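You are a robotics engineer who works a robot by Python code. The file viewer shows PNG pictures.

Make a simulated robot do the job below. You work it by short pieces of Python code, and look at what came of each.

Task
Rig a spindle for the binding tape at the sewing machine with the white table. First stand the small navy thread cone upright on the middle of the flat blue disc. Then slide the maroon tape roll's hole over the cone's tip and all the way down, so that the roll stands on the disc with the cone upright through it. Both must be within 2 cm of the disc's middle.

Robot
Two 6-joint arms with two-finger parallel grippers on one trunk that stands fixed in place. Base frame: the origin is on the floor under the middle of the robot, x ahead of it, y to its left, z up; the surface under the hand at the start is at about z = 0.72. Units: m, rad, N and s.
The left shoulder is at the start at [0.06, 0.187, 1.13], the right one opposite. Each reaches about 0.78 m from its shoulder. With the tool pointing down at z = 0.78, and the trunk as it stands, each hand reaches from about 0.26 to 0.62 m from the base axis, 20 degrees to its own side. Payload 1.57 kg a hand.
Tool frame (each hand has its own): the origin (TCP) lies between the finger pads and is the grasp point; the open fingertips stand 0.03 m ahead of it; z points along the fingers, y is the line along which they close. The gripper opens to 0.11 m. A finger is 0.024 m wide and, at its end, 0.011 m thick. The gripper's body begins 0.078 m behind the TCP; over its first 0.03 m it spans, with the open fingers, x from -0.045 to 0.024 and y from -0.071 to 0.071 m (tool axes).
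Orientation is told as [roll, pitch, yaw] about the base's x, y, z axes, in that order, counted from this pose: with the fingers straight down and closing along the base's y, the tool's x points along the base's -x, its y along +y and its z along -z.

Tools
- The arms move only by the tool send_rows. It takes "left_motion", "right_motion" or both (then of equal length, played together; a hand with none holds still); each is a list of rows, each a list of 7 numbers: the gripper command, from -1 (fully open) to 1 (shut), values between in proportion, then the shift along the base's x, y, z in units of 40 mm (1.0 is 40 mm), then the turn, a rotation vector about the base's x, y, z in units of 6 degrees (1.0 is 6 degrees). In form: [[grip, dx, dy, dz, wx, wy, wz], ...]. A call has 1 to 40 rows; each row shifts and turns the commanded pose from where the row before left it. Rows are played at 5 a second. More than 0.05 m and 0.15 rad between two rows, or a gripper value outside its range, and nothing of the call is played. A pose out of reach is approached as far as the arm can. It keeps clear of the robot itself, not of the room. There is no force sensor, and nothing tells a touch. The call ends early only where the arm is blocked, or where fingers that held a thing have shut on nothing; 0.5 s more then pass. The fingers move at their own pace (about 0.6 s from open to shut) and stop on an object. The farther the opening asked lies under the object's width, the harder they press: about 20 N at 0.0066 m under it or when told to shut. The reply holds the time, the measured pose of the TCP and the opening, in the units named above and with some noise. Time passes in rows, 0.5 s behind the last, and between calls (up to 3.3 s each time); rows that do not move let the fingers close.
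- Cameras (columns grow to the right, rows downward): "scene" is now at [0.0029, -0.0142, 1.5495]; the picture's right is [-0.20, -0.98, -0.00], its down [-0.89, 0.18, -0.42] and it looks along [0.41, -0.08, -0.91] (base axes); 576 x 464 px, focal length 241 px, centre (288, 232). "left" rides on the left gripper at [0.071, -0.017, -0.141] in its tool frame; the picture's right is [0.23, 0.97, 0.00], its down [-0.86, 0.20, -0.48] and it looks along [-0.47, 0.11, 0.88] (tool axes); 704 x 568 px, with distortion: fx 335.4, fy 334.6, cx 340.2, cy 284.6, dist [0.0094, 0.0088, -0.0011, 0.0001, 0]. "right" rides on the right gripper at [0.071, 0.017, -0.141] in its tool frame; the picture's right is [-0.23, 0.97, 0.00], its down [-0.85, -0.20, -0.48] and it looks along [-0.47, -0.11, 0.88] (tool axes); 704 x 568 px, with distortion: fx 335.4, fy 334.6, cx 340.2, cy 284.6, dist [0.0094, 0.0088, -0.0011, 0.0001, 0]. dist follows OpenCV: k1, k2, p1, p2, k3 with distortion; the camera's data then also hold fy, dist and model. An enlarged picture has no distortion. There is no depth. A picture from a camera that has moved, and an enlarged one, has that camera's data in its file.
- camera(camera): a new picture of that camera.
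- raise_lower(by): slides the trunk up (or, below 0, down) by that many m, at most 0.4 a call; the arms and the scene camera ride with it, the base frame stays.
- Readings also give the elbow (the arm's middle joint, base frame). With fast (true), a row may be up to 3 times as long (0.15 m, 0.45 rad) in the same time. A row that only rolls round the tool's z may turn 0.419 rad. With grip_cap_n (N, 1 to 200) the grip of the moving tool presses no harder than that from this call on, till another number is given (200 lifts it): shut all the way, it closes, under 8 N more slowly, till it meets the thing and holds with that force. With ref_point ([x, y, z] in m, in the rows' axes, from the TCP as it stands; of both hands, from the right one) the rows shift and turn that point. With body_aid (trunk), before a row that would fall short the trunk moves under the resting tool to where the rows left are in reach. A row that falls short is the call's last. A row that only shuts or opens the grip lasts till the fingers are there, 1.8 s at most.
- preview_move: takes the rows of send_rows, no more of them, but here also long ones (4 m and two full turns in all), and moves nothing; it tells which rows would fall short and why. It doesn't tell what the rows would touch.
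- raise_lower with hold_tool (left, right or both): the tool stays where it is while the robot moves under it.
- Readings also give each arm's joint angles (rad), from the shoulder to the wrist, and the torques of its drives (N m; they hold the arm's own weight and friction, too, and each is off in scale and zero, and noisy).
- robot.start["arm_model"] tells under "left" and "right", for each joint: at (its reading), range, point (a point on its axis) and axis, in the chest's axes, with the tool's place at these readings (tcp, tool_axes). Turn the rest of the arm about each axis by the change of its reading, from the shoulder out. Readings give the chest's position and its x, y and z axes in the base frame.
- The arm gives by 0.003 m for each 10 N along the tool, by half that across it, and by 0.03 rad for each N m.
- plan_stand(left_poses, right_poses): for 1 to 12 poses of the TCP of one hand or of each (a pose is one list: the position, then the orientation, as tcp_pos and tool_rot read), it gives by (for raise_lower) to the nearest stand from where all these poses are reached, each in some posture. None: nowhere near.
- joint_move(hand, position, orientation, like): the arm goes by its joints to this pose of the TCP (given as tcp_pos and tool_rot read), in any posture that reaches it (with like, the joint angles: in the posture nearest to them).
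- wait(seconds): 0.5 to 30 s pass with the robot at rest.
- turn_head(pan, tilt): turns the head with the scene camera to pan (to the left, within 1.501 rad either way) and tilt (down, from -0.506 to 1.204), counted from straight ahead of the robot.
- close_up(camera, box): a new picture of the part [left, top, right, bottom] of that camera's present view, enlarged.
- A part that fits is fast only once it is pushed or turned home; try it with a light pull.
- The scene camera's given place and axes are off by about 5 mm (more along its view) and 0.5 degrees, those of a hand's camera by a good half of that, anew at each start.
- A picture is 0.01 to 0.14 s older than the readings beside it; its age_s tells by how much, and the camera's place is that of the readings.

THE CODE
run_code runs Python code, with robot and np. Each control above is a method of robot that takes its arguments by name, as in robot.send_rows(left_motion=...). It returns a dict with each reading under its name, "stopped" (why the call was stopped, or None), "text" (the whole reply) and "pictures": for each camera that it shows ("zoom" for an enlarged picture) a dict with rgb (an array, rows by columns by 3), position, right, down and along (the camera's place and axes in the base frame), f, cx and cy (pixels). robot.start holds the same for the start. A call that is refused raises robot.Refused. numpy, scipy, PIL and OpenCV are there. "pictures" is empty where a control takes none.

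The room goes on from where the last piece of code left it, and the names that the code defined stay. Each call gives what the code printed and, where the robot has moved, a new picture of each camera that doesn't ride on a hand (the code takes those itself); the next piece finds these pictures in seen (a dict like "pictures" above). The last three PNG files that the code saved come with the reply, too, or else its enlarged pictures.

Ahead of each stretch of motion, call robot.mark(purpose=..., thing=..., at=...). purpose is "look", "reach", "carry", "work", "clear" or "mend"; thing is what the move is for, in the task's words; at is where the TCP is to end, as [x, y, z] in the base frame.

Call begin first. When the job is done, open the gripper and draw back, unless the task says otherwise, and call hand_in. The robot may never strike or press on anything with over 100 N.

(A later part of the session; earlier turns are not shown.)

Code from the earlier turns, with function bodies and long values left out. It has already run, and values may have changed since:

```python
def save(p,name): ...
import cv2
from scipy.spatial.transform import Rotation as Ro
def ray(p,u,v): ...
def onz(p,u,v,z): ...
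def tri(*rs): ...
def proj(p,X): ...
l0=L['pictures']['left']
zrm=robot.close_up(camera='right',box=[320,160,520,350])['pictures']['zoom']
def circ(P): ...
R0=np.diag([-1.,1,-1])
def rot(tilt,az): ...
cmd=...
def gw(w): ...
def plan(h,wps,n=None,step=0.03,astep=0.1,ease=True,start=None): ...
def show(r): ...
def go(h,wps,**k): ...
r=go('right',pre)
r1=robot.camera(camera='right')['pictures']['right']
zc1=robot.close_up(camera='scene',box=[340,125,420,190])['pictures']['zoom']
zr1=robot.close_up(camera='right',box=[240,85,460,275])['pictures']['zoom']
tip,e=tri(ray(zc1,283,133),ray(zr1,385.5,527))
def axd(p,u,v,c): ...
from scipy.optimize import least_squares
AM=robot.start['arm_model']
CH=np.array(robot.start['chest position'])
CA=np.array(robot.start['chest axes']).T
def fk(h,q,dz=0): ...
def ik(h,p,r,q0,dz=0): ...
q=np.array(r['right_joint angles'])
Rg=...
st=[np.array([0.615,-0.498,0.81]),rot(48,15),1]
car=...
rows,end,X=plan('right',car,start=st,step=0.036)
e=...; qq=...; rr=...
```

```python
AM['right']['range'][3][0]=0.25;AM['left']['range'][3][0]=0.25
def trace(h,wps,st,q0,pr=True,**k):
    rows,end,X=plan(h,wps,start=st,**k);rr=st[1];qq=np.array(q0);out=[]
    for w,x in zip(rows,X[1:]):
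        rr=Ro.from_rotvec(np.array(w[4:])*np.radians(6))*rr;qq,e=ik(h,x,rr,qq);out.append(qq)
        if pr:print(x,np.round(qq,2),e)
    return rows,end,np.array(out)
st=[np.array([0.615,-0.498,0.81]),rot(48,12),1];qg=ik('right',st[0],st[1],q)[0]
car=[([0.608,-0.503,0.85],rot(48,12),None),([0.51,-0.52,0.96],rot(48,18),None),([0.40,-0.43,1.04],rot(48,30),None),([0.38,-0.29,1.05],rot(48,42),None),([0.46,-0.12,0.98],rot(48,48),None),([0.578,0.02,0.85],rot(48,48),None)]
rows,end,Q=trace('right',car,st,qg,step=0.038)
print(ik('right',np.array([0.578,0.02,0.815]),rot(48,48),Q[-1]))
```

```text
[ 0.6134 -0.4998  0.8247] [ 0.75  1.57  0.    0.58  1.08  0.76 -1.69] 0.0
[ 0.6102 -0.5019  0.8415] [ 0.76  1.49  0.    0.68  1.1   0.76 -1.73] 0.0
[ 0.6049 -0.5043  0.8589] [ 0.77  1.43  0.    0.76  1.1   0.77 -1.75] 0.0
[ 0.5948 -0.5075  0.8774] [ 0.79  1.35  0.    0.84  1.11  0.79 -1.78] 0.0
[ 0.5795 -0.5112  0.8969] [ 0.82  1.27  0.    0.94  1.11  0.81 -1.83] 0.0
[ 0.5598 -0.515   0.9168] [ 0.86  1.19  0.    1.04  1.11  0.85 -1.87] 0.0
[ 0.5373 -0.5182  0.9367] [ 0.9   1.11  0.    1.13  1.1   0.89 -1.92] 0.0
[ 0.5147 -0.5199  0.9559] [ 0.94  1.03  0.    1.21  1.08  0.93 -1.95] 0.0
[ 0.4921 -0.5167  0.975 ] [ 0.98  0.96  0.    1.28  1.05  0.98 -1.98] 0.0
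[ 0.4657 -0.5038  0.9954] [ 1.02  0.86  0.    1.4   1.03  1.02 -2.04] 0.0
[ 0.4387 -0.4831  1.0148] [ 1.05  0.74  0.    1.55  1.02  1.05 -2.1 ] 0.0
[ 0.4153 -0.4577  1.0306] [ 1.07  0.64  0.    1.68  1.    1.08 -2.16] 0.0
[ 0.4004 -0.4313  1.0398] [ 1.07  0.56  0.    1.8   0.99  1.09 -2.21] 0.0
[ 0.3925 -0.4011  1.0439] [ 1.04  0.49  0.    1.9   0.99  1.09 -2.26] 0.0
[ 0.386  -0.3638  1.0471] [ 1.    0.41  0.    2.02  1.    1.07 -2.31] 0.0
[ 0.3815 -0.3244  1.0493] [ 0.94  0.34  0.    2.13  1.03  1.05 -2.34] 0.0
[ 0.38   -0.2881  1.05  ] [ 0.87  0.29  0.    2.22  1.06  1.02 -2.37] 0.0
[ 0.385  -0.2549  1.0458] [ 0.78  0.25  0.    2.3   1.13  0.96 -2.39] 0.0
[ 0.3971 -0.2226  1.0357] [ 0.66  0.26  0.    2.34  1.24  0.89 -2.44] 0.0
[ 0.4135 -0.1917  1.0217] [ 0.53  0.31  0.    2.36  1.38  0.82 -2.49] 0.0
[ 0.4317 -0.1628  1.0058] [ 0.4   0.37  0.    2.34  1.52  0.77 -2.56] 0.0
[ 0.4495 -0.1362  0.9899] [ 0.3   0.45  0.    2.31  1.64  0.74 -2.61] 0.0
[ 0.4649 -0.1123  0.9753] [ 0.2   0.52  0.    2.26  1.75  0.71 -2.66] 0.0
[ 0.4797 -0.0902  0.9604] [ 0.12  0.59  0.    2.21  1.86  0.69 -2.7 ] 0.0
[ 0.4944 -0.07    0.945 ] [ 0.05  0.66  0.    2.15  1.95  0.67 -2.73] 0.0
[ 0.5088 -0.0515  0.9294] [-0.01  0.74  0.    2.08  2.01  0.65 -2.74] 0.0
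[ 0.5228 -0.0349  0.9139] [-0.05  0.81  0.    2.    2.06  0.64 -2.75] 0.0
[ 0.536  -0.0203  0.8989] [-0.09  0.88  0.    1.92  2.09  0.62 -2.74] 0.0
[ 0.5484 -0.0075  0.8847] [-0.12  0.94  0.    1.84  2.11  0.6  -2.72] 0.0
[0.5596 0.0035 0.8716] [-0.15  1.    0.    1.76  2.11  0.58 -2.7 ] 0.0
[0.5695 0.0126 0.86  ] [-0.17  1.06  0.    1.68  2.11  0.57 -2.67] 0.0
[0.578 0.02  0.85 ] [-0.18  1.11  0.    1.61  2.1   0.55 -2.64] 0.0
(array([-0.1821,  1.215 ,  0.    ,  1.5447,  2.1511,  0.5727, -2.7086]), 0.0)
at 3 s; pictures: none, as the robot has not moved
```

```python
robot.mark(purpose='reach',thing='small navy thread cone',at=[0.615,-0.498,0.81])
r=go('right',[([0.565,-0.511,0.853],None,gw(.08)),([0.615,-0.498,0.81],None,gw(.075))],step=0.022)
r2=robot.camera(camera='right')['pictures']['right'];save(r2,'r.png')
zc2=robot.close_up(camera='scene',box=[340,125,420,190])['pictures']['zoom'];save(zc2,'z1.png')
print(proj(r2,[[0.615,-0.498,0.81],[0.615,-0.498,0.72]]))
```

```text
stopped: None t 6.1
left [0.4057, 0.0382, 1.0461] [0.001, 0.002, -0.001] 0.11 cmd [0.4054 0.038  1.0458]
   q [-0.407, 0.387, 0.0, 1.689, 0.0, 1.065, 0.407] tau [0.57, -10.49, -0.13, -4.51, -0.03, 0.0, 0.02]
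right [0.6126, -0.4966, 0.8119] [-0.003, -0.844, 0.212] 0.0749 cmd [ 0.615 -0.498  0.81 ]
   q [0.745, 1.58, 0.0, 0.611, 1.129, 0.738, -1.756] tau [-0.14, -14.23, 0.29, -4.98, 0.52, 0.2, 0.24]
[[338.6301 275.9345]
 [310.6612 118.0056]]
at 6 s; pictures: scene, r.png, z1.png
```

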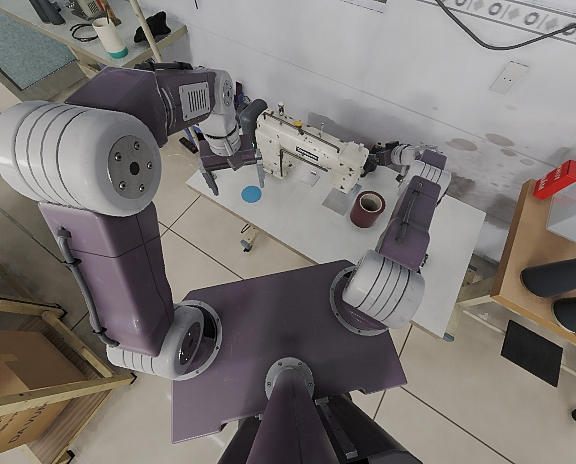

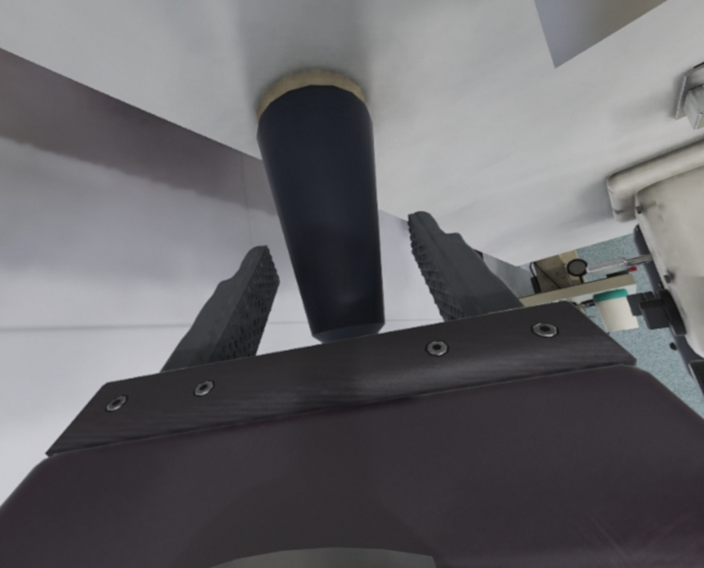

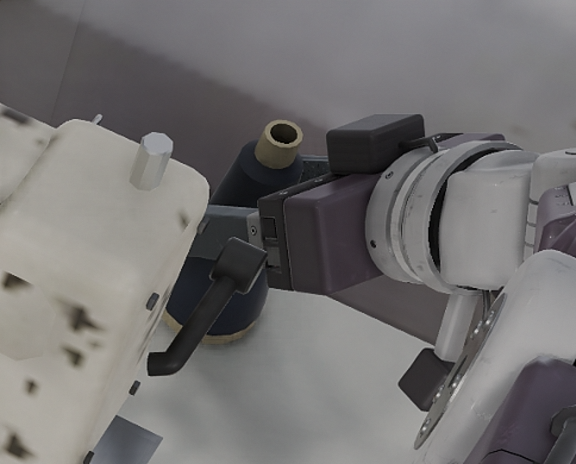

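```python
r=robot.send_rows(right_motion=[[1,0,0,0,0,0,0]]);cmd['right'][2]=1.0;show(r);rg=r
r3=robot.camera(camera='right')['pictures']['right'];save(r3,'r.png')
zr3=robot.close_up(camera='right',box=[220,50,440,350])['pictures']['zoom']
car=[([0.608,-0.503,0.85],rot(48,12),None),([0.51,-0.52,0.96],rot(48,18),None),([0.395,-0.43,1.04],rot(48,30),None),([0.372,-0.29,1.05],rot(48,42),None),([0.45,-0.12,0.98],rot(48,48),None),([0.572,0.014,0.86],rot(48,48),None)]
rowsR,endR,X=plan('right',car,step=0.038)
rowsL,endL,XL=plan('left',[([0.42,0.17,0.985],rot(32,-45),None)],n=14)
rowsL=rowsL+[[-1,0,0,0,0,0,0]]*(len(rowsR)-len(rowsL))
print(len(rowsR),robot.preview_move(right_motion=rowsR,left_motion=rowsL)['text'])
print(ik('left',endL[0],endL[1],r['left_joint angles']))
```

```text
stopped: None t 7.1
left [0.4058, 0.038, 1.0461] [0.001, 0.002, -0.001] 0.11 cmd [0.4054 0.038  1.0458]
   q [-0.407, 0.386, 0.0, 1.689, 0.0, 1.065, 0.407] tau [0.48, -10.48, -0.49, -4.43, -0.03, -0.02, 0.04]
right [0.6134, -0.4978, 0.8112] [0.004, -0.841, 0.207] 0.0439 cmd [ 0.615 -0.498  0.81 ]
   q [0.747, 1.59, 0.0, 0.59, 1.112, 0.747, -1.735] tau [-0.02, -15.23, 0.34, -4.95, 0.83, 0.23, 0.14]
32 every row is in reach
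(array([ 0.2671,  0.3235,  0.    ,  2.284 ,  1.1505,  0.5284, -2.072 ]), 0.0)
at 7 s; pictures: scene, r.png
```

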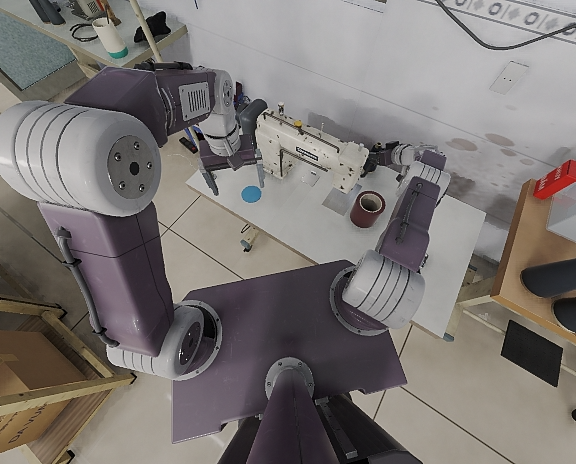

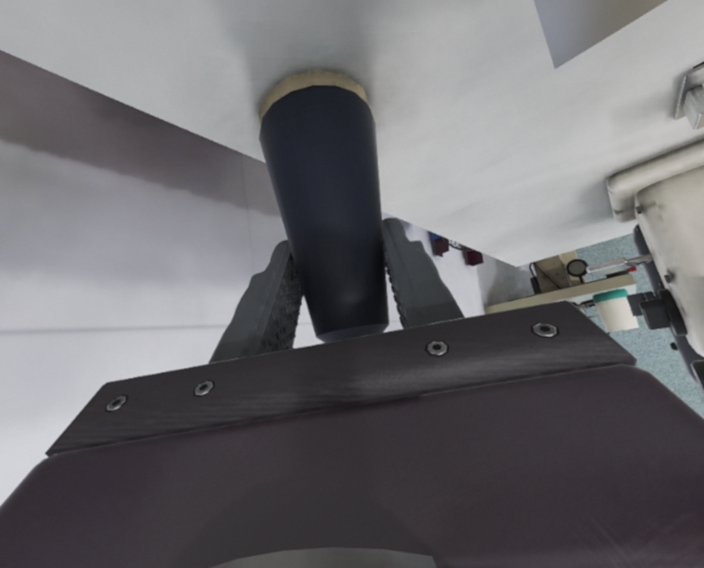

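```python
robot.mark(purpose='carry',thing='small navy thread cone',at=[0.578,0.02,0.815])
r=go('right',[([0.612,-0.500,0.835],None,None),([0.598,-0.507,0.872],rot(48,12.5),None)],step=0.025)
r4=robot.camera(camera='right')['pictures']['right'];save(r4,'r.png')
```

```text
stopped: None t 8.3
left [0.4057, 0.0381, 1.0461] [0.001, 0.002, -0.001] 0.11 cmd [0.4054 0.038  1.0458]
   q [-0.407, 0.387, 0.0, 1.689, 0.0, 1.066, 0.405] tau [0.38, -10.15, -0.17, -4.51, -0.05, -0.02, 0.02]
right [0.596, -0.5051, 0.8738] [0.001, -0.843, 0.212] 0.0439 cmd [ 0.598 -0.507  0.872]
   q [0.784, 1.328, 0.0, 0.908, 1.159, 0.754, -1.833] tau [-0.09, -14.71, 0.22, -4.85, 0.73, 0.4, 0.24]
at 8 s; pictures: scene, r.png
```

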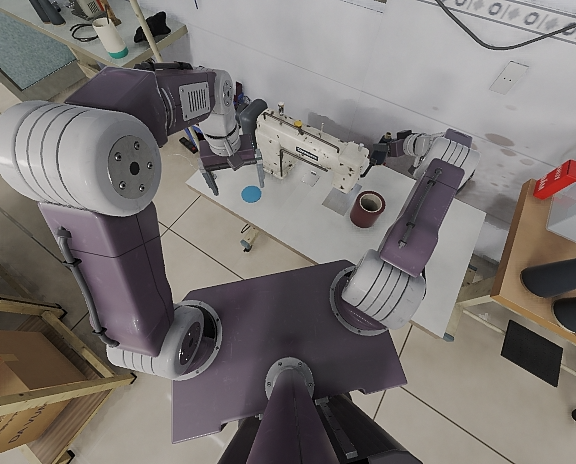

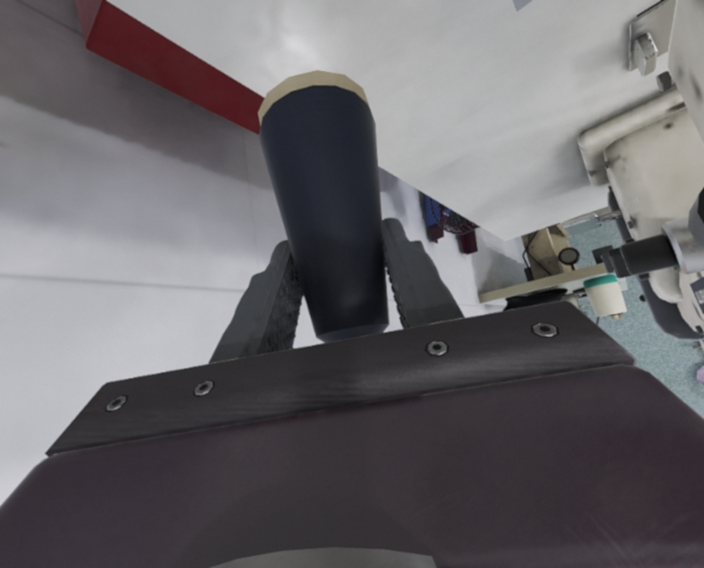

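```python
car=[([0.51,-0.52,0.96],rot(48,18),None),([0.395,-0.43,1.04],rot(48,30),None),([0.372,-0.29,1.05],rot(48,42),None),([0.45,-0.12,0.98],rot(48,48),None),([0.572,0.014,0.86],rot(48,48),None)]
rowsR,endR,X=plan('right',car,step=0.038)
rowsL,endL,XL=plan('left',[([0.42,0.17,0.985],rot(32,-45),None)],n=15)
rowsL=rowsL+[[-1,0,0,0,0,0,0]]*(len(rowsR)-len(rowsL))
t=robot.preview_move(right_motion=rowsR,left_motion=rowsL)['text'];print(t)
assert 'every row' in t
r=robot.send_rows(right_motion=rowsR,left_motion=rowsL);cmd['right']=endR;cmd['left']=endL;show(r)
r5=robot.camera(camera='right')['pictures']['right'];save(r5,'r.png')
l5=robot.camera(camera='left')['pictures']['left'];save(l5,'l.png')
z5=robot.close_up(camera='scene',box=[210,140,310,220])['pictures']['zoom'];save(z5,'z1.png')
```

```text
every row is in reach
stopped: stopped in row 5 (right hand): the held thing left the tool; the commanded pose is now the measured one t 9.9
left [0.4109, 0.075, 1.0298] [-0.045, -0.151, -0.213] 0.11 cmd [0.42  0.17  0.985]
   q [-0.284, 0.269, 0.0, 1.957, 0.051, 0.759, 0.033] tau [0.41, -8.94, -0.34, -4.33, -0.1, -0.09, 0.07]
right [0.5289, -0.5176, 0.9448] [-0.003, -0.834, 0.29] 0.0 cmd [0.572 0.014 0.86 ]
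   q [0.909, 1.051, 0.0, 1.211, 1.108, 0.878, -1.95] tau [0.1, -14.04, -0.04, -3.84, 0.77, 0.35, 0.15]
at 10 s; pictures: scene, r.png, l.png, z1.png
```

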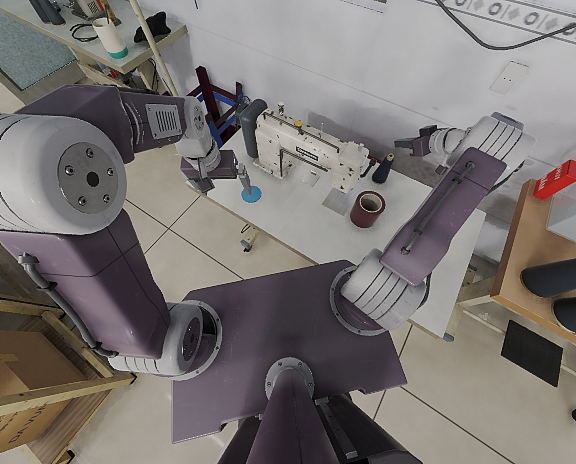

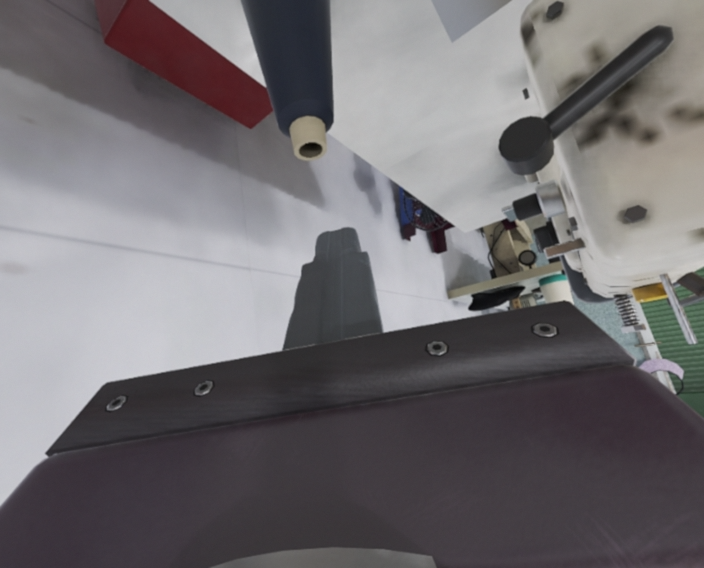

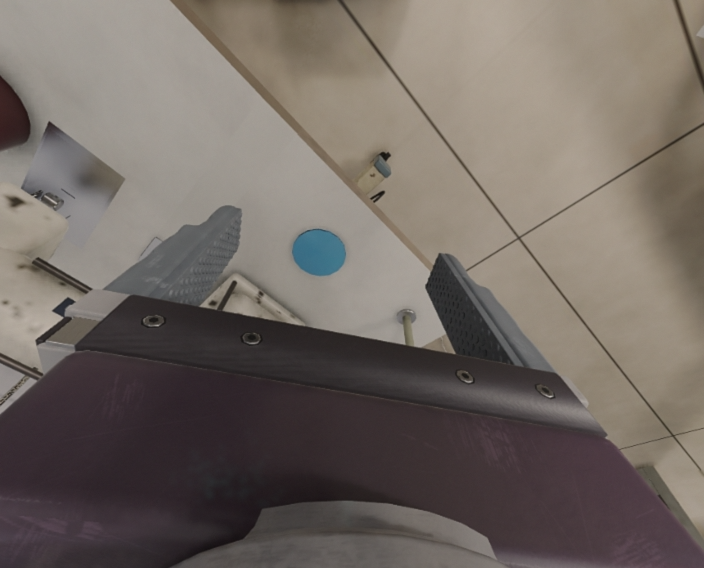

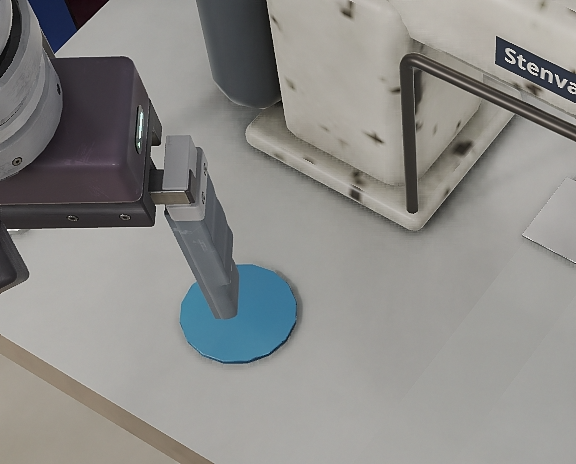

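```python
print(np.array(rowsR[:6]))
def sync(r):
    for h in('left','right'):
        cmd[h][0]=np.array(r[h+'_tcp_pos']);cmd[h][1]=Ro.from_euler('xyz',r[h+'_tool_rot'])
c=robot.camera(camera='right');print(c['text']);sync(r)
r6=c['pictures']['right'];save(r6,'r.png')
zc6=robot.close_up(camera='scene',box=[350,135,420,192])['pictures']['zoom'];save(zc6,'z1.png')
save(zr3,'z3.png')
```

```text
[[ 1.     -0.253  -0.0991  0.2826  0.      0.      0.1047]
 [ 1.     -0.304  -0.0897  0.3321 -0.     -0.      0.126 ]
 [ 1.     -0.351  -0.0697  0.3712  0.     -0.      0.1458]
 [ 1.     -0.3939 -0.0441  0.3981  0.     -0.      0.1641]
 [ 1.     -0.4328 -0.0193  0.4108 -0.      0.      0.1809]
 [ 1.     -0.4675 -0.0031  0.4071  0.      0.      0.1967]]
taken
at 10 s; pictures: r.png, z1.png, z3.png
```

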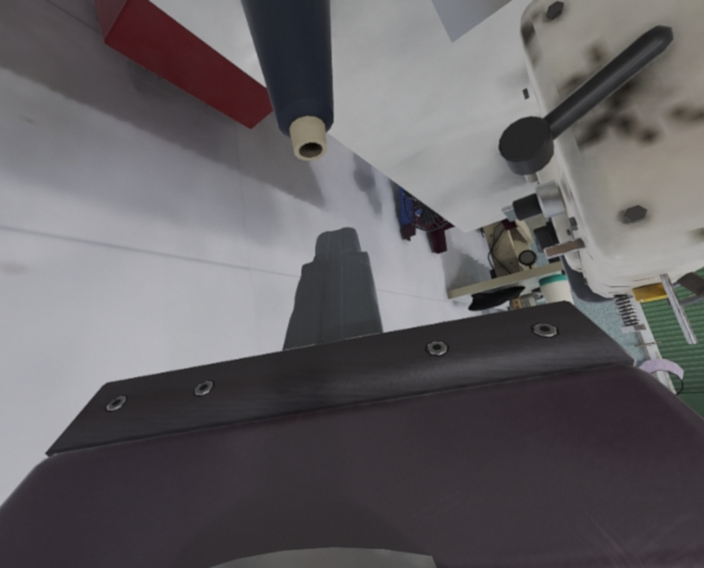

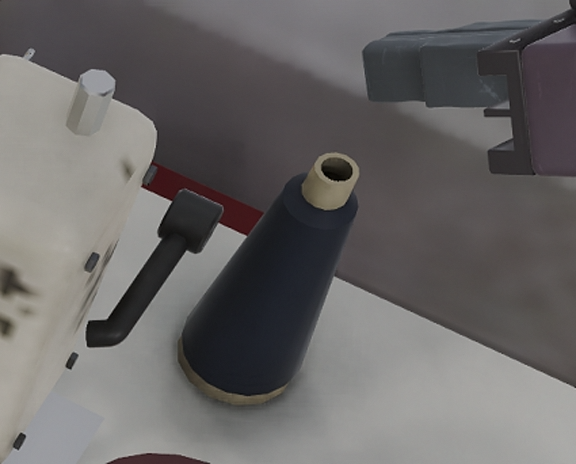

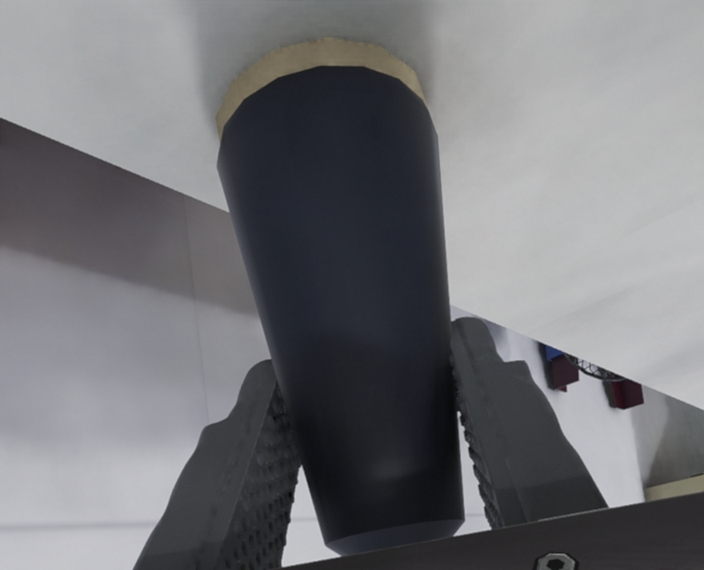

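```python
zr6=robot.close_up(camera='right',box=[220,0,440,180])['pictures']['zoom'];save(zr6,'z1.png')
tip2,e=tri(ray(zc6,337,168),ray(r6,310.5,149.5));print(tip2,e)
print('base',circ([onz(zc6,*p,.72) for p in[(178,355),(186,378),(210,397),(243,405),(275,398),(290,385)]]))
print('knob',tri(ray(zc6,191,220),ray(r6,526,146)))
print([repr(w[0]) for w in rowsR[:6]])
for tl,az,z in[(48,12,.79),(48,16,.79),(48,20,.79),(45,15,.79)]:
    p=np.r_[tip2[:2],z];Rg=rot(tl,az).as_matrix()@R0
    print(tl,az,ik('right',p,rot(tl,az),r['right_joint angles']),'knob',Rg.T@(np.array([0.505,-0.42,0.895])-p),'tip',Rg.T@(tip2-p),'cam',p+Rg@[.071,.017,-.141])
```

```text
[ 0.5471 -0.5175  0.8583] [0.00056137672950948, 0.0005613767295092505]
base (array([ 0.5458, -0.5179]), np.float64(0.0303), 0.0003)
knob (array([ 0.5047, -0.4195,  0.895 ]), [0.0011104181031738865, 0.00111041810317388])
['1.0', '1.0', '1.0', '1.0', '1.0', '1.0']
48 12 (array([ 0.869 ,  1.5046,  0.    ,  0.8972,  1.2859,  0.7511, -2.0849]), 0.0) knob [-0.064   0.1042 -0.0858] tip [-0.0508  0.     -0.0457] cam [ 0.3946 -0.5326  0.8316]
48 16 (array([ 0.8803,  1.5616,  0.    ,  0.7588,  1.1714,  0.8323, -2.0041]), 0.0) knob [-0.0689  0.1054 -0.0804] tip [-0.0508  0.     -0.0457] cam [ 0.396  -0.5432  0.8316]
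48 20 (array([ 0.8895,  1.6486,  0.    ,  0.5566,  1.0581,  0.9377, -1.9052]), 0.0) knob [-0.0739  0.1061 -0.0749] tip [-0.0508  0.     -0.0457] cam [ 0.3982 -0.5537  0.8316]
45 15 (array([ 0.8616,  1.5294,  0.    ,  0.7909,  1.119 ,  0.7876, -1.943 ]), 0.0) knob [-0.0633  0.1051 -0.0852] tip [-0.0483  0.     -0.0483] cam [ 0.3979 -0.5399  0.8395]
at 10 s; pictures: z1.png
```

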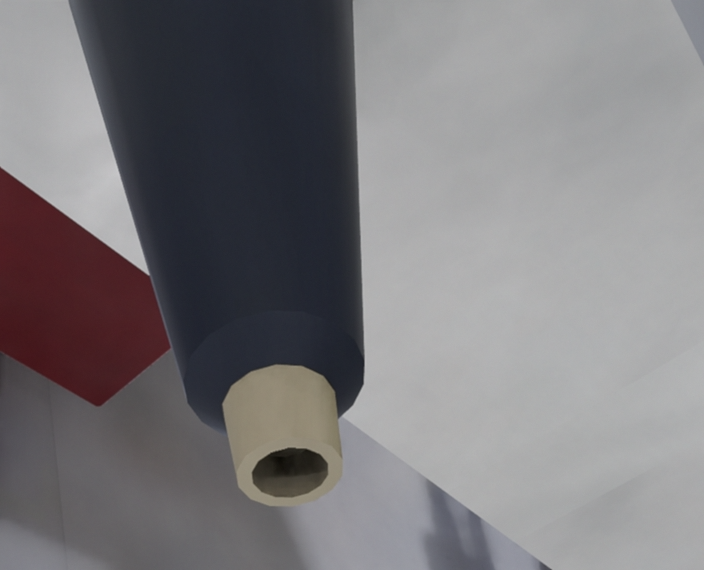

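```python
az=17;c2=np.array([0.547,-0.5177]);gp=np.r_[c2+0.004*np.array([np.cos(np.radians(az)),np.sin(np.radians(az))]),0.792]
robot.mark(purpose='mend',thing='small navy thread cone',at=gp.tolist())
cmd['right'][2]=gw(.08)
rows,end,X=plan('right',[([0.533,-0.5215,0.87],rot(48,az),None),(gp,None,None)],n=11);print(X[:5])
r=robot.send_rows(right_motion=rows);cmd['right']=end;show(r)
r7=robot.camera(camera='right')['pictures']['right'];save(r7,'r.png')
print(proj(r7,[[*c2,0.792],[*c2,0.72]]))
```

```text
[[ 0.5289 -0.5176  0.9448]
 [ 0.529  -0.5184  0.9364]
 [ 0.5293 -0.5194  0.9245]
 [ 0.53   -0.5204  0.9101]
 [ 0.531  -0.5211  0.8937]]
stopped: None t 12.5
left [0.4104, 0.0754, 1.0299] [-0.043, -0.152, -0.213] 0.11 cmd [0.4109 0.075  1.0298]
   q [-0.284, 0.269, 0.0, 1.958, 0.049, 0.759, 0.035] tau [0.5, -8.84, -0.31, -4.25, -0.01, -0.17, 0.0]
right [0.5497, -0.5139, 0.791] [0.002, -0.84, 0.291] 0.0796 cmd [ 0.5508 -0.5165  0.792 ]
   q [0.874, 1.55, 0.0, 0.773, 1.175, 0.836, -2.014] tau [0.26, -14.43, 0.13, -3.96, 0.69, 0.38, 0.14]
[[335.5982 278.6234]
 [312.1508 145.2322]]
at 13 s; pictures: scene, r.png
```

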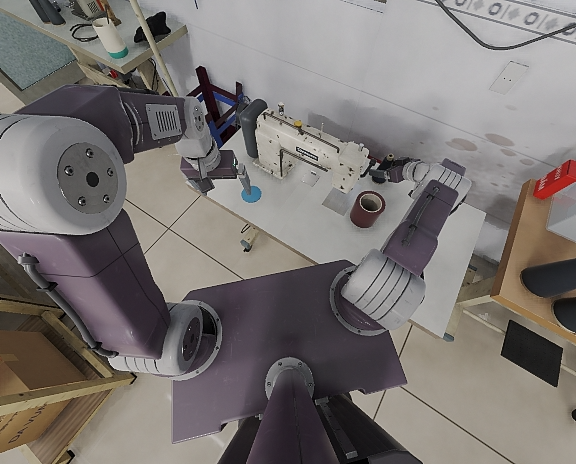

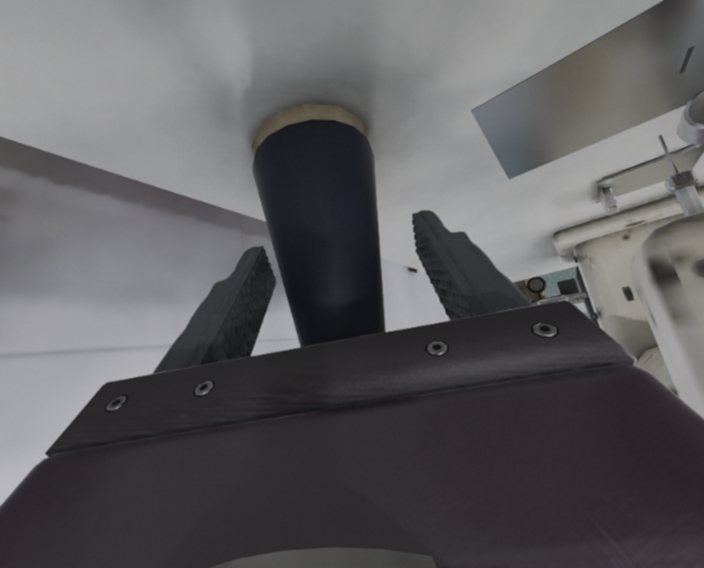

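```python
r=robot.send_rows(right_motion=[[1,0,0,0,0,0,0]]);cmd['right'][2]=1.0;show(r);rg=r
r8=robot.camera(camera='right')['pictures']['right']
zr8=robot.close_up(camera='right',box=[220,80,440,350])['pictures']['zoom'];save(zr8,'z1.png')
robot.mark(purpose='carry',thing='small navy thread cone',at=[0.58,0.022,0.797])
r=go('right',[([0.545,-0.518,0.812],None,None),([0.505,-0.525,0.835],rot(48,19),None)],n=7)
zr9=robot.close_up(camera='right',box=[220,80,440,350])['pictures']['zoom'];save(zr9,'z2.png')
```

```text
stopped: None t 13.6
left [0.4105, 0.0753, 1.0299] [-0.043, -0.152, -0.213] 0.11 cmd [0.4109 0.075  1.0298]
   q [-0.284, 0.269, 0.0, 1.958, 0.049, 0.759, 0.035] tau [0.33, -9.1, -0.29, -4.29, -0.01, -0.14, 0.02]
right [0.5501, -0.5141, 0.7911] [0.002, -0.834, 0.29] 0.0476 cmd [ 0.5508 -0.5165  0.792 ]
   q [0.873, 1.55, 0.0, 0.77, 1.164, 0.834, -2.002] tau [0.5, -14.53, 0.16, -4.08, 0.85, 0.54, 0.13]
stopped: None t 15.5
left [0.4104, 0.0754, 1.0299] [-0.043, -0.152, -0.213] 0.11 cmd [0.4109 0.075  1.0298]
   q [-0.284, 0.269, 0.0, 1.958, 0.051, 0.759, 0.035] tau [0.41, -8.66, 0.03, -4.34, -0.02, -0.22, 0.02]
right [0.5036, -0.5246, 0.8334] [-0.002, -0.838, 0.331] 0.0476 cmd [ 0.505 -0.525  0.835]
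   q [0.967, 1.34, 0.0, 1.072, 1.182, 0.885, -2.169] tau [-0.08, -13.91, 0.07, -4.1, 0.75, 0.68, 0.19]
at 15 s; pictures: scene, z1.png, z2.png
```

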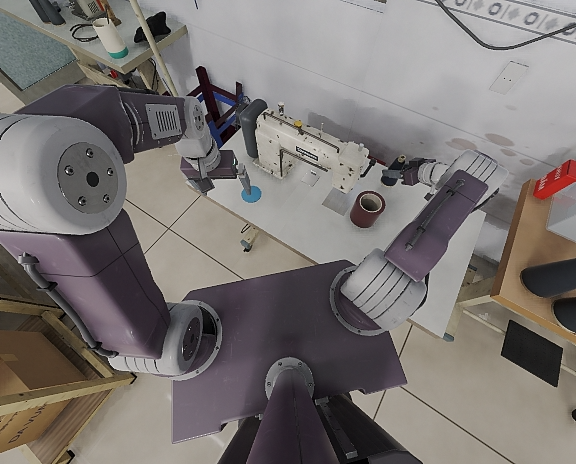

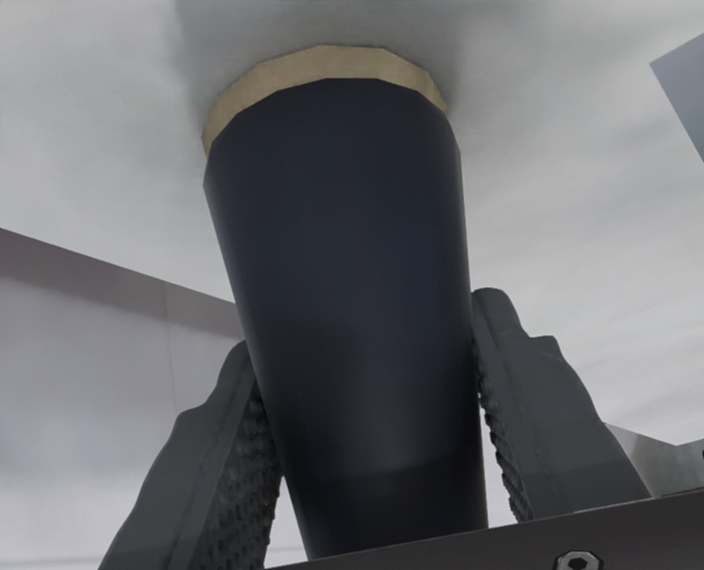

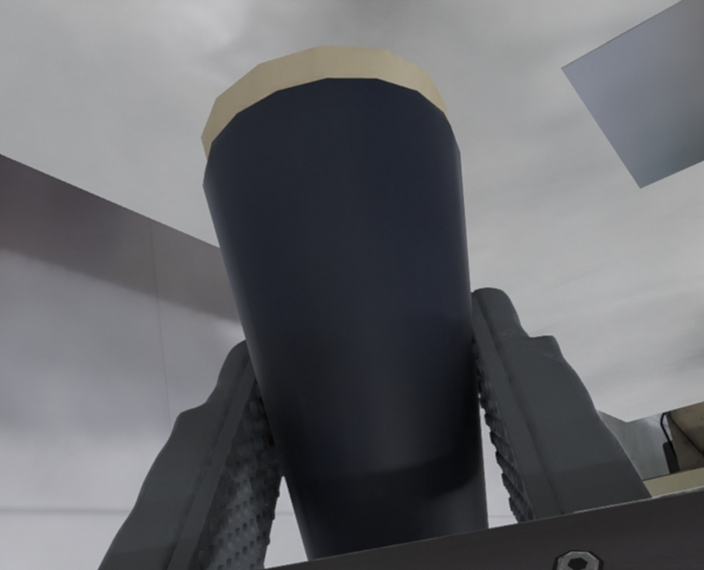

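```python
car=[([0.455,-0.513,0.91],rot(48,28),None),([0.385,-0.45,0.965],rot(48,42),None),([0.358,-0.32,0.985],rot(48,56),None),([0.44,-0.15,0.945],rot(48,62),None),([0.574,0.014,0.835],rot(48,60),None)]
rows,end,Q=trace('right',car,cmd['right'],r['right_joint angles'],n=36)
print(robot.preview_move(right_motion=rows)['text'])
```

```text
[ 0.4996 -0.5248  0.8451] [ 0.98  1.32  0.    1.06  1.14  0.91 -2.14] 0.0
[ 0.4931 -0.524   0.8566] [ 0.99  1.29  0.    1.09  1.12  0.94 -2.15] 0.0
[ 0.4856 -0.5225  0.8692] [ 1.    1.25  0.    1.12  1.1   0.96 -2.15] 0.0
[ 0.4769 -0.5203  0.8823] [ 1.02  1.21  0.    1.16  1.07  0.99 -2.16] 0.0
[ 0.4672 -0.5172  0.8957] [ 1.03  1.16  0.    1.2   1.05  1.02 -2.17] 0.0
[ 0.4564 -0.5135  0.9085] [ 1.05  1.12  0.    1.23  1.02  1.06 -2.19] 0.0
[ 0.4435 -0.5077  0.9211] [ 1.06  1.08  0.    1.27  0.99  1.1  -2.21] 0.0
[ 0.428  -0.4977  0.934 ] [ 1.08  1.02  0.    1.33  0.96  1.13 -2.25] 0.0
[ 0.4115 -0.4842  0.9463] [ 1.1   0.96  0.    1.41  0.93  1.16 -2.29] 0.0
[ 0.3963 -0.468   0.957 ] [ 1.11  0.9   0.    1.5   0.9   1.18 -2.34] 0.0
[ 0.3852 -0.4505  0.9648] [ 1.11  0.85  0.    1.56  0.88  1.19 -2.38] 0.0
[ 0.3776 -0.4306  0.9705] [ 1.1   0.8   0.    1.64  0.87  1.19 -2.42] 0.0
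[ 0.3705 -0.4065  0.9758] [ 1.08  0.75  0.    1.74  0.86  1.18 -2.47] 0.0
[ 0.3645 -0.3796  0.9803] [ 1.05  0.69  0.    1.84  0.86  1.16 -2.51] 0.0
[ 0.3601 -0.3519  0.9835] [ 1.02  0.64  0.    1.93  0.87  1.14 -2.55] 0.0
[ 0.3581 -0.3251  0.985 ] [ 0.97  0.6   0.    2.    0.88  1.12 -2.58] 0.0
[ 0.3598 -0.3     0.9842] [ 0.92  0.57  0.    2.08  0.92  1.08 -2.61] 0.0
[ 0.3666 -0.275   0.9812] [ 0.85  0.55  0.    2.13  0.98  1.03 -2.63] 0.0
[ 0.3773 -0.2501  0.9764] [ 0.77  0.55  0.    2.17  1.05  0.99 -2.65] 0.0
[ 0.3907 -0.2258  0.9703] [ 0.68  0.57  0.    2.19  1.13  0.95 -2.67] 0.0
[ 0.4055 -0.2022  0.9632] [ 0.59  0.59  0.    2.19  1.2   0.92 -2.68] 0.0
[ 0.4205 -0.1797  0.9557] [ 0.5   0.62  0.    2.17  1.28  0.89 -2.68] 0.0
[ 0.4346 -0.1586  0.9481] [ 0.42  0.66  0.    2.14  1.34  0.87 -2.68] 0.0
[ 0.4471 -0.1388  0.9407] [ 0.35  0.69  0.    2.12  1.41  0.84 -2.69] 0.0
[ 0.4595 -0.1199  0.9325] [ 0.28  0.72  0.    2.09  1.48  0.82 -2.69] 0.0
[ 0.472  -0.102   0.9236] [ 0.22  0.76  0.    2.05  1.54  0.8  -2.69] 0.0
[ 0.4843 -0.0852  0.9141] [ 0.16  0.81  0.    2.    1.59  0.78 -2.69] 0.0
[ 0.4965 -0.0694  0.9043] [ 0.11  0.85  0.    1.95  1.64  0.76 -2.68] 0.0
[ 0.5084 -0.0548  0.8944] [ 0.07  0.9   0.    1.89  1.67  0.74 -2.67] 0.0
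[ 0.5199 -0.0413  0.8845] [ 0.03  0.95  0.    1.83  1.69  0.73 -2.65] 0.0
[ 0.5309 -0.0291  0.8748] [-0.    0.99  0.    1.77  1.71  0.71 -2.62] 0.0
[ 0.5412 -0.018   0.8654] [-0.03  1.04  0.    1.7   1.72  0.7  -2.59] 0.0
[ 0.5508 -0.0082  0.8566] [-0.06  1.08  0.    1.63  1.72  0.68 -2.56] 0.0
[0.5596 0.0004 0.8485] [-0.08  1.13  0.    1.57  1.71  0.67 -2.53] 0.0
[0.5673 0.0078 0.8413] [-0.09  1.16  0.    1.51  1.7   0.66 -2.49] 0.0
[0.574 0.014 0.835] [-0.11  1.2   0.    1.45  1.69  0.65 -2.46] 0.0
every row is in reach
at 15 s; pictures: scene
```

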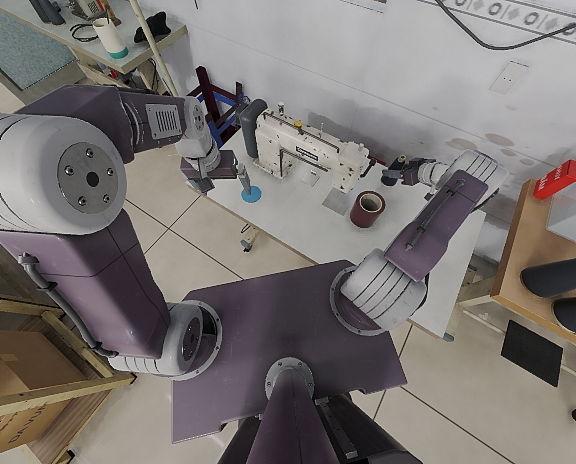

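```python
car=[([0.455,-0.513,0.91],rot(48,28),None),([0.385,-0.45,0.965],rot(48,41),None),([0.355,-0.32,0.985],rot(48,53),None),([0.432,-0.145,0.945],rot(48,57),None),([0.576,0.017,0.83],rot(48,55),None)]
rows,end,Q=trace('right',car,cmd['right'],r['right_joint angles'],pr=False,n=36);print(Q.min(0),Q.max(0))
t=robot.preview_move(right_motion=rows)['text'];assert 'every row' in t,t
r=go('right',car,n=36)
r10=robot.camera(camera='right')['pictures']['right'];save(r10,'r.png')
l10=robot.camera(camera='left')['pictures']['left'];save(l10,'l.png')
z10=robot.close_up(camera='scene',box=[210,140,310,220])['pictures']['zoom'];save(z10,'z1.png')
```

```text
[-0.136   0.5232  0.      1.0607  0.8838  0.6067 -2.8019] [ 1.1102  1.3239  0.      2.2812  1.9124  1.1784 -2.1425]
stopped: None t 23.7
left [0.4099, 0.0774, 1.0297] [-0.045, -0.152, -0.213] 0.11 cmd [0.4109 0.075  1.0298]
   q [-0.286, 0.267, 0.0, 1.96, 0.049, 0.759, 0.038] tau [0.29, -9.02, -0.22, -4.07, 0.02, -0.21, 0.04]
right [0.5762, 0.0172, 0.8305] [0.001, -0.836, 0.962] 0.0476 cmd [0.576 0.017 0.83 ]
   q [-0.14, 1.183, 0.0, 1.513, 1.871, 0.606, -2.557] tau [0.48, -13.13, 0.11, -3.41, 0.36, 1.11, 0.19]
at 24 s; pictures: scene, r.png, l.png, z1.png
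```

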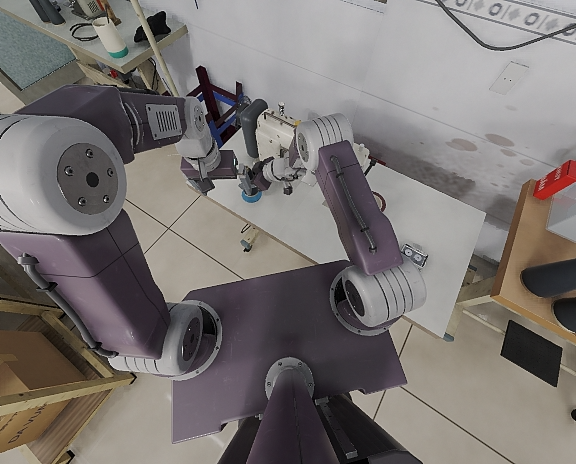

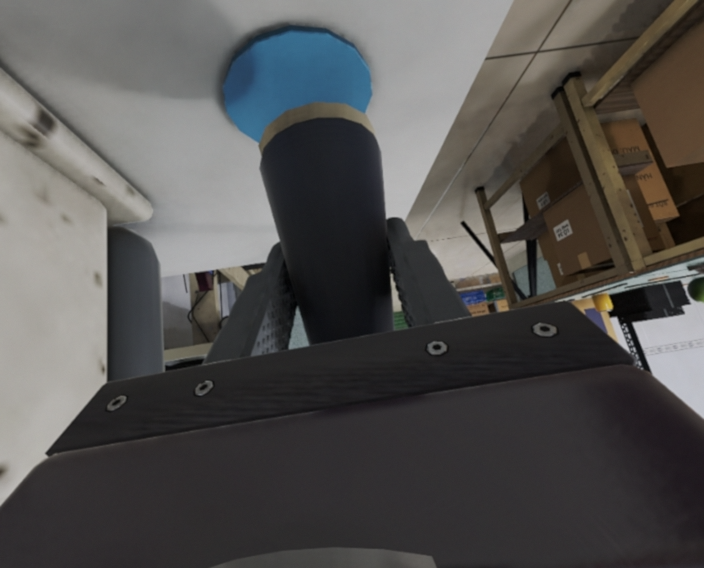

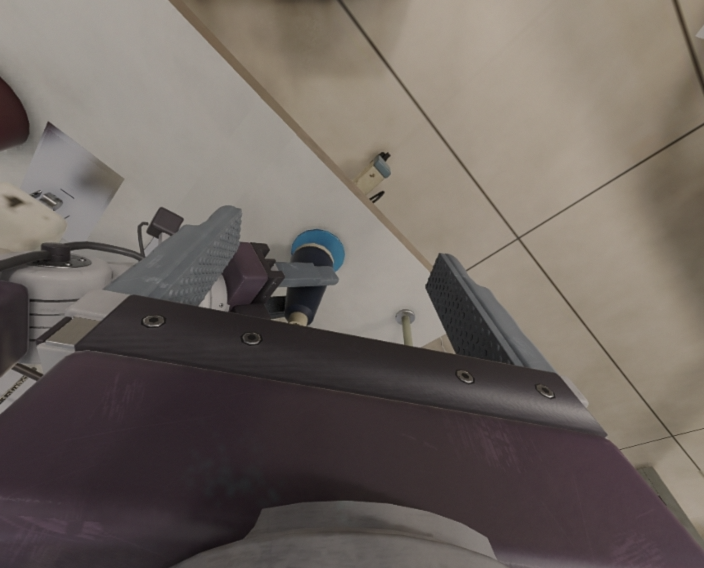

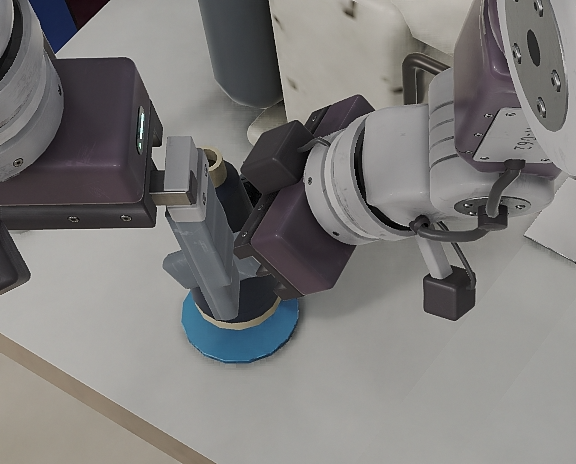

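```python
zr10=robot.close_up(camera='right',box=[205,10,405,170])['pictures']['zoom'];save(zr10,'z1.png')
zl10=robot.close_up(camera='left',box=[255,220,385,330])['pictures']['zoom'];save(zl10,'z2.png')
print(r['chest position'],r['chest axes'],rg['chest position'],rg['chest axes'])
def bluec(p):
    hsv=cv2.cvtColor(p['rgb'],cv2.COLOR_RGB2HSV);m=((hsv[...,0]>92)&(hsv[...,0]<108)&(hsv[...,1]>90)&(hsv[...,2]>70)).astype(np.uint8)
    cs=cv2.findContours(m,cv2.RETR_EXTERNAL,cv2.CHAIN_APPROX_NONE)[0];return max(cs,key=cv2.contourArea)[:,0].astype(float)
cl=bluec(l5);cl0=bluec(l0);cr=bluec(r10);cr=cr[(cr[:,1]<98)|((cr[:,0]<255))]
for z in(.72,.724,.728):print(z,circ([onz(l5,*p,z) for p in cl]),circ([onz(l0,*p,z) for p in cl0]),circ([onz(r10,*p,z) for p in cr]))
```

```text
[0.0012, 0.0003, 1.1304] [[1.0, 0.0, -0.0017], [0.0, 1.0, 0.0], [0.0017, 0.0, 1.0]] [0.0023, -0.0014, 1.1306] [[1.0, 0.0, -0.0014], [0.0, 1.0, 0.0016], [0.0014, -0.0016, 1.0]]
0.72 (array([0.5847, 0.0205]), np.float64(0.0397), 0.0005) (array([0.5856, 0.0196]), np.float64(0.0397), 0.0005) (array([0.5877, 0.0212]), np.float64(0.0418), 0.0005)
0.724 (array([0.5822, 0.0211]), np.float64(0.0393), 0.0005) (array([0.5835, 0.0196]), np.float64(0.0394), 0.0005) (array([0.5848, 0.0181]), np.float64(0.0407), 0.0004)
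0.728 (array([0.5798, 0.0217]), np.float64(0.0389), 0.0005) (array([0.5813, 0.0196]), np.float64(0.0391), 0.0005) (array([0.5819, 0.015 ]), np.float64(0.0397), 0.0004)
at 24 s; pictures: z1.png, z2.png
```

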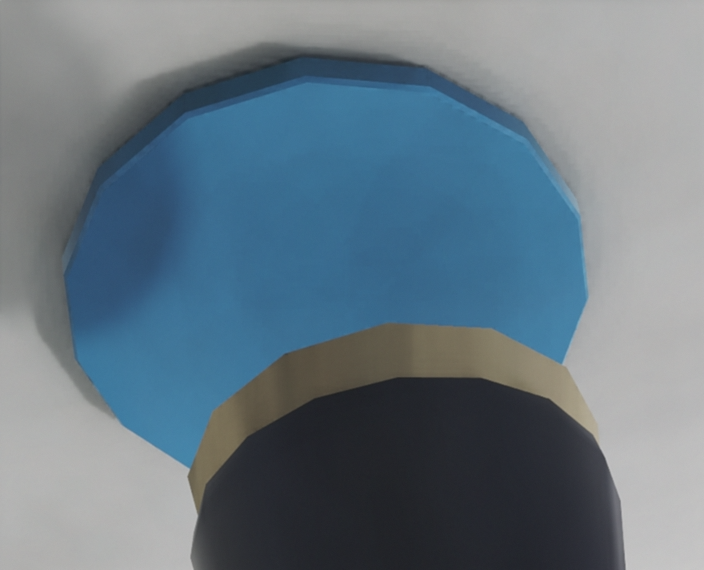

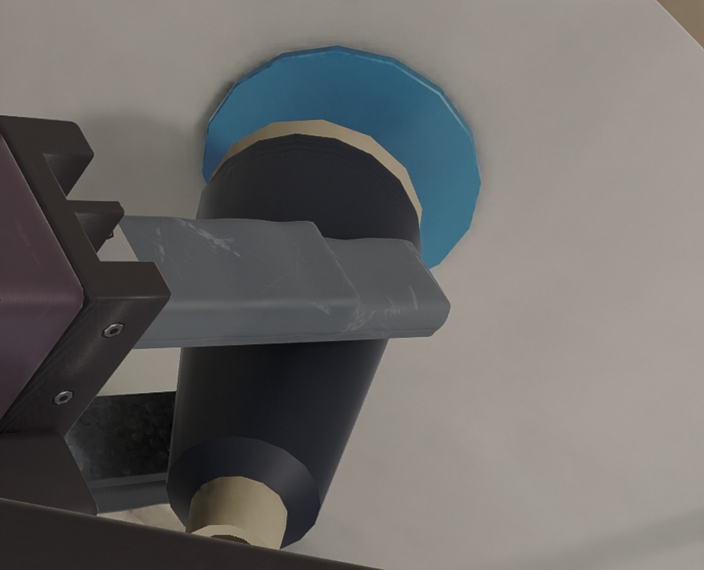

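```python
top=[(64,276),(98,186),(186,112),(306,76),(431,80),(527,134),(580,214),(588,297),(75,358),(120,422)]
bot=[(101,165),(186,90),(303,56),(425,65),(520,117)]
print('bottom',circ([onz(zr10,*p,.72) for p in bot]))
for z in(.723,.724,.725):print(z,circ([onz(zr10,*p,z) for p in top]))
b=onz(zr10,303,56,.72);print('thick',axd(zr10,307,82,b))
zb_=0.72+r['right_tcp_pos'][2]-rg['right_tcp_pos'][2];print(zb_)
print('foot R',circ([onz(zr10,*p,zb_) for p in[(187,476),(213,410),(285,353),(388,323),(492,328),(566,367),(595,425)]]))
print('foot L',circ([onz(zl10,*p,zb_) for p in[(236,141),(277,122),(325,120),(370,137),(405,169),(421,210)]]))
print('foot at grasp',circ([onz(zr8,*p,.72) for p in[(202,138),(216,98),(260,63),(322,45),(385,48),(430,72),(447,108)]]),rg['right_tcp_pos'])
print('tip',tri(ray(zl10,230,547),ray(z10,205,158)),onz(zl10,230,547,zb_+.137))
```

```text
bottom (array([0.5858, 0.0193]), np.float64(0.0417), 0.0001)
0.723 (array([0.5859, 0.0195]), np.float64(0.0419), 0.0002)
0.724 (array([0.5852, 0.0187]), np.float64(0.0417), 0.0002)
0.725 (array([0.5845, 0.0179]), np.float64(0.0414), 0.0002)
thick (-0.0001, 0.7243)
0.7594
foot R (array([0.5767, 0.0168]), np.float64(0.0302), 0.0001)
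foot L (array([0.5746, 0.0177]), np.float64(0.0296), 0.0001)
foot at grasp (array([ 0.5488, -0.5152]), np.float64(0.0301), 0.0001) [0.5501, -0.5141, 0.7911]
tip (array([0.5753, 0.0184, 0.8906]), [0.0002804728357733729, 0.00028047283577350805]) [0.5701 0.0199 0.8964]
at 24 s; pictures: none, as the robot has not moved
```

```python
off=cmd['right'][0]-np.array(r['right_tcp_pos'])
tp=np.array([0.5762+0.0082,0.0172+0.0023,0.7945])+off
robot.mark(purpose='carry',thing='small navy thread cone',at=tp.tolist())
r=go('right',[(tp+[0,0,0.014],None,None),(tp,None,None)],n=6)
zr11=robot.close_up(camera='right',box=[205,60,425,240])['pictures']['zoom'];save(zr11,'z1.png')
zl11=robot.close_up(camera='left',box=[255,210,385,320])['pictures']['zoom'];save(zl11,'z2.png')
```

```text
stopped: None t 25.3
left [0.4094, 0.0773, 1.0299] [-0.045, -0.152, -0.213] 0.11 cmd [0.4109 0.075  1.0298]
   q [-0.286, 0.267, 0.0, 1.96, 0.049, 0.759, 0.038] tau [0.47, -8.51, -0.34, -4.55, 0.02, -0.18, -0.01]
right [0.585, 0.0199, 0.7939] [0.001, -0.841, 0.962] 0.0476 cmd [0.5842 0.0193 0.794 ]
   q [-0.14, 1.316, 0.0, 1.377, 1.871, 0.607, -2.555] tau [0.37, -9.13, 0.03, -0.73, -0.38, -0.02, 0.15]
at 25 s; pictures: scene, z1.png, z2.png
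```

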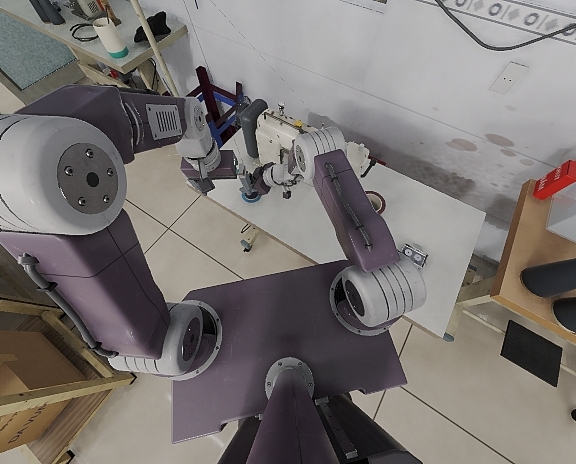

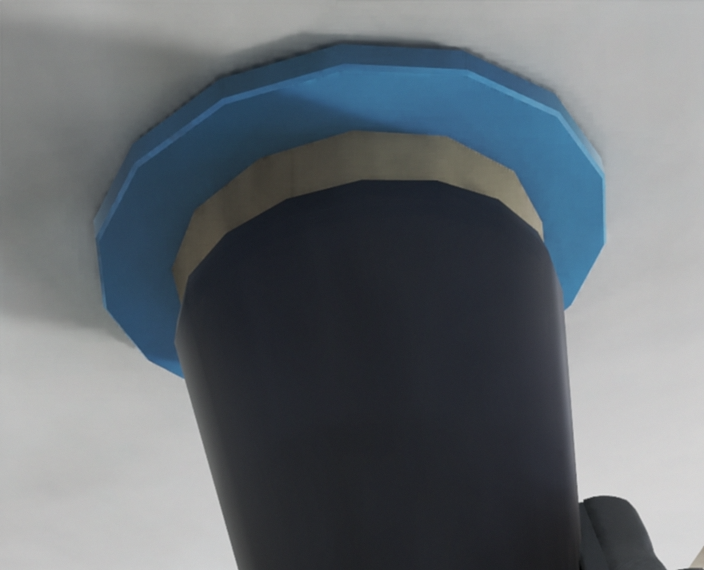

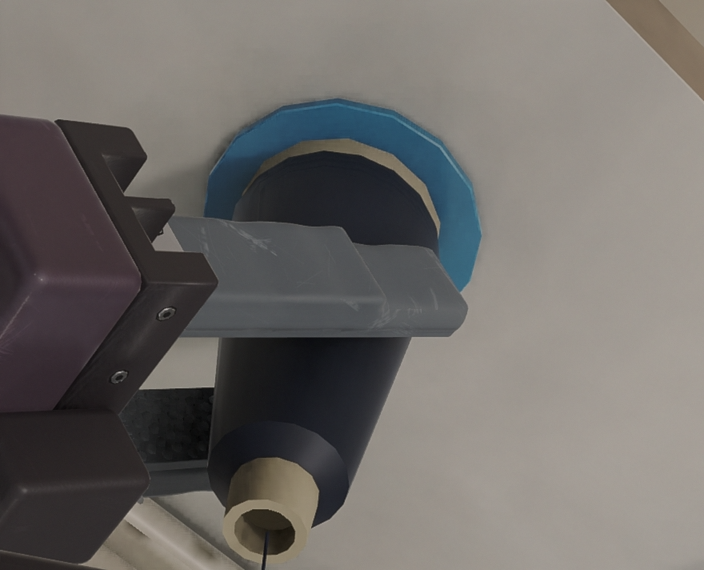

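```python
za=robot.close_up(camera='scene',box=[160,0,400,200])['pictures']['zoom'];save(za,'z1.png')
zb=robot.close_up(camera='scene',box=[215,110,315,205])['pictures']['zoom'];save(zb,'z2.png')
zl=robot.close_up(camera='left',box=[265,280,345,345])['pictures']['zoom'];save(zl,'z3.png')
```

```text
at 25 s; pictures: z1.png, z2.png, z3.png
```

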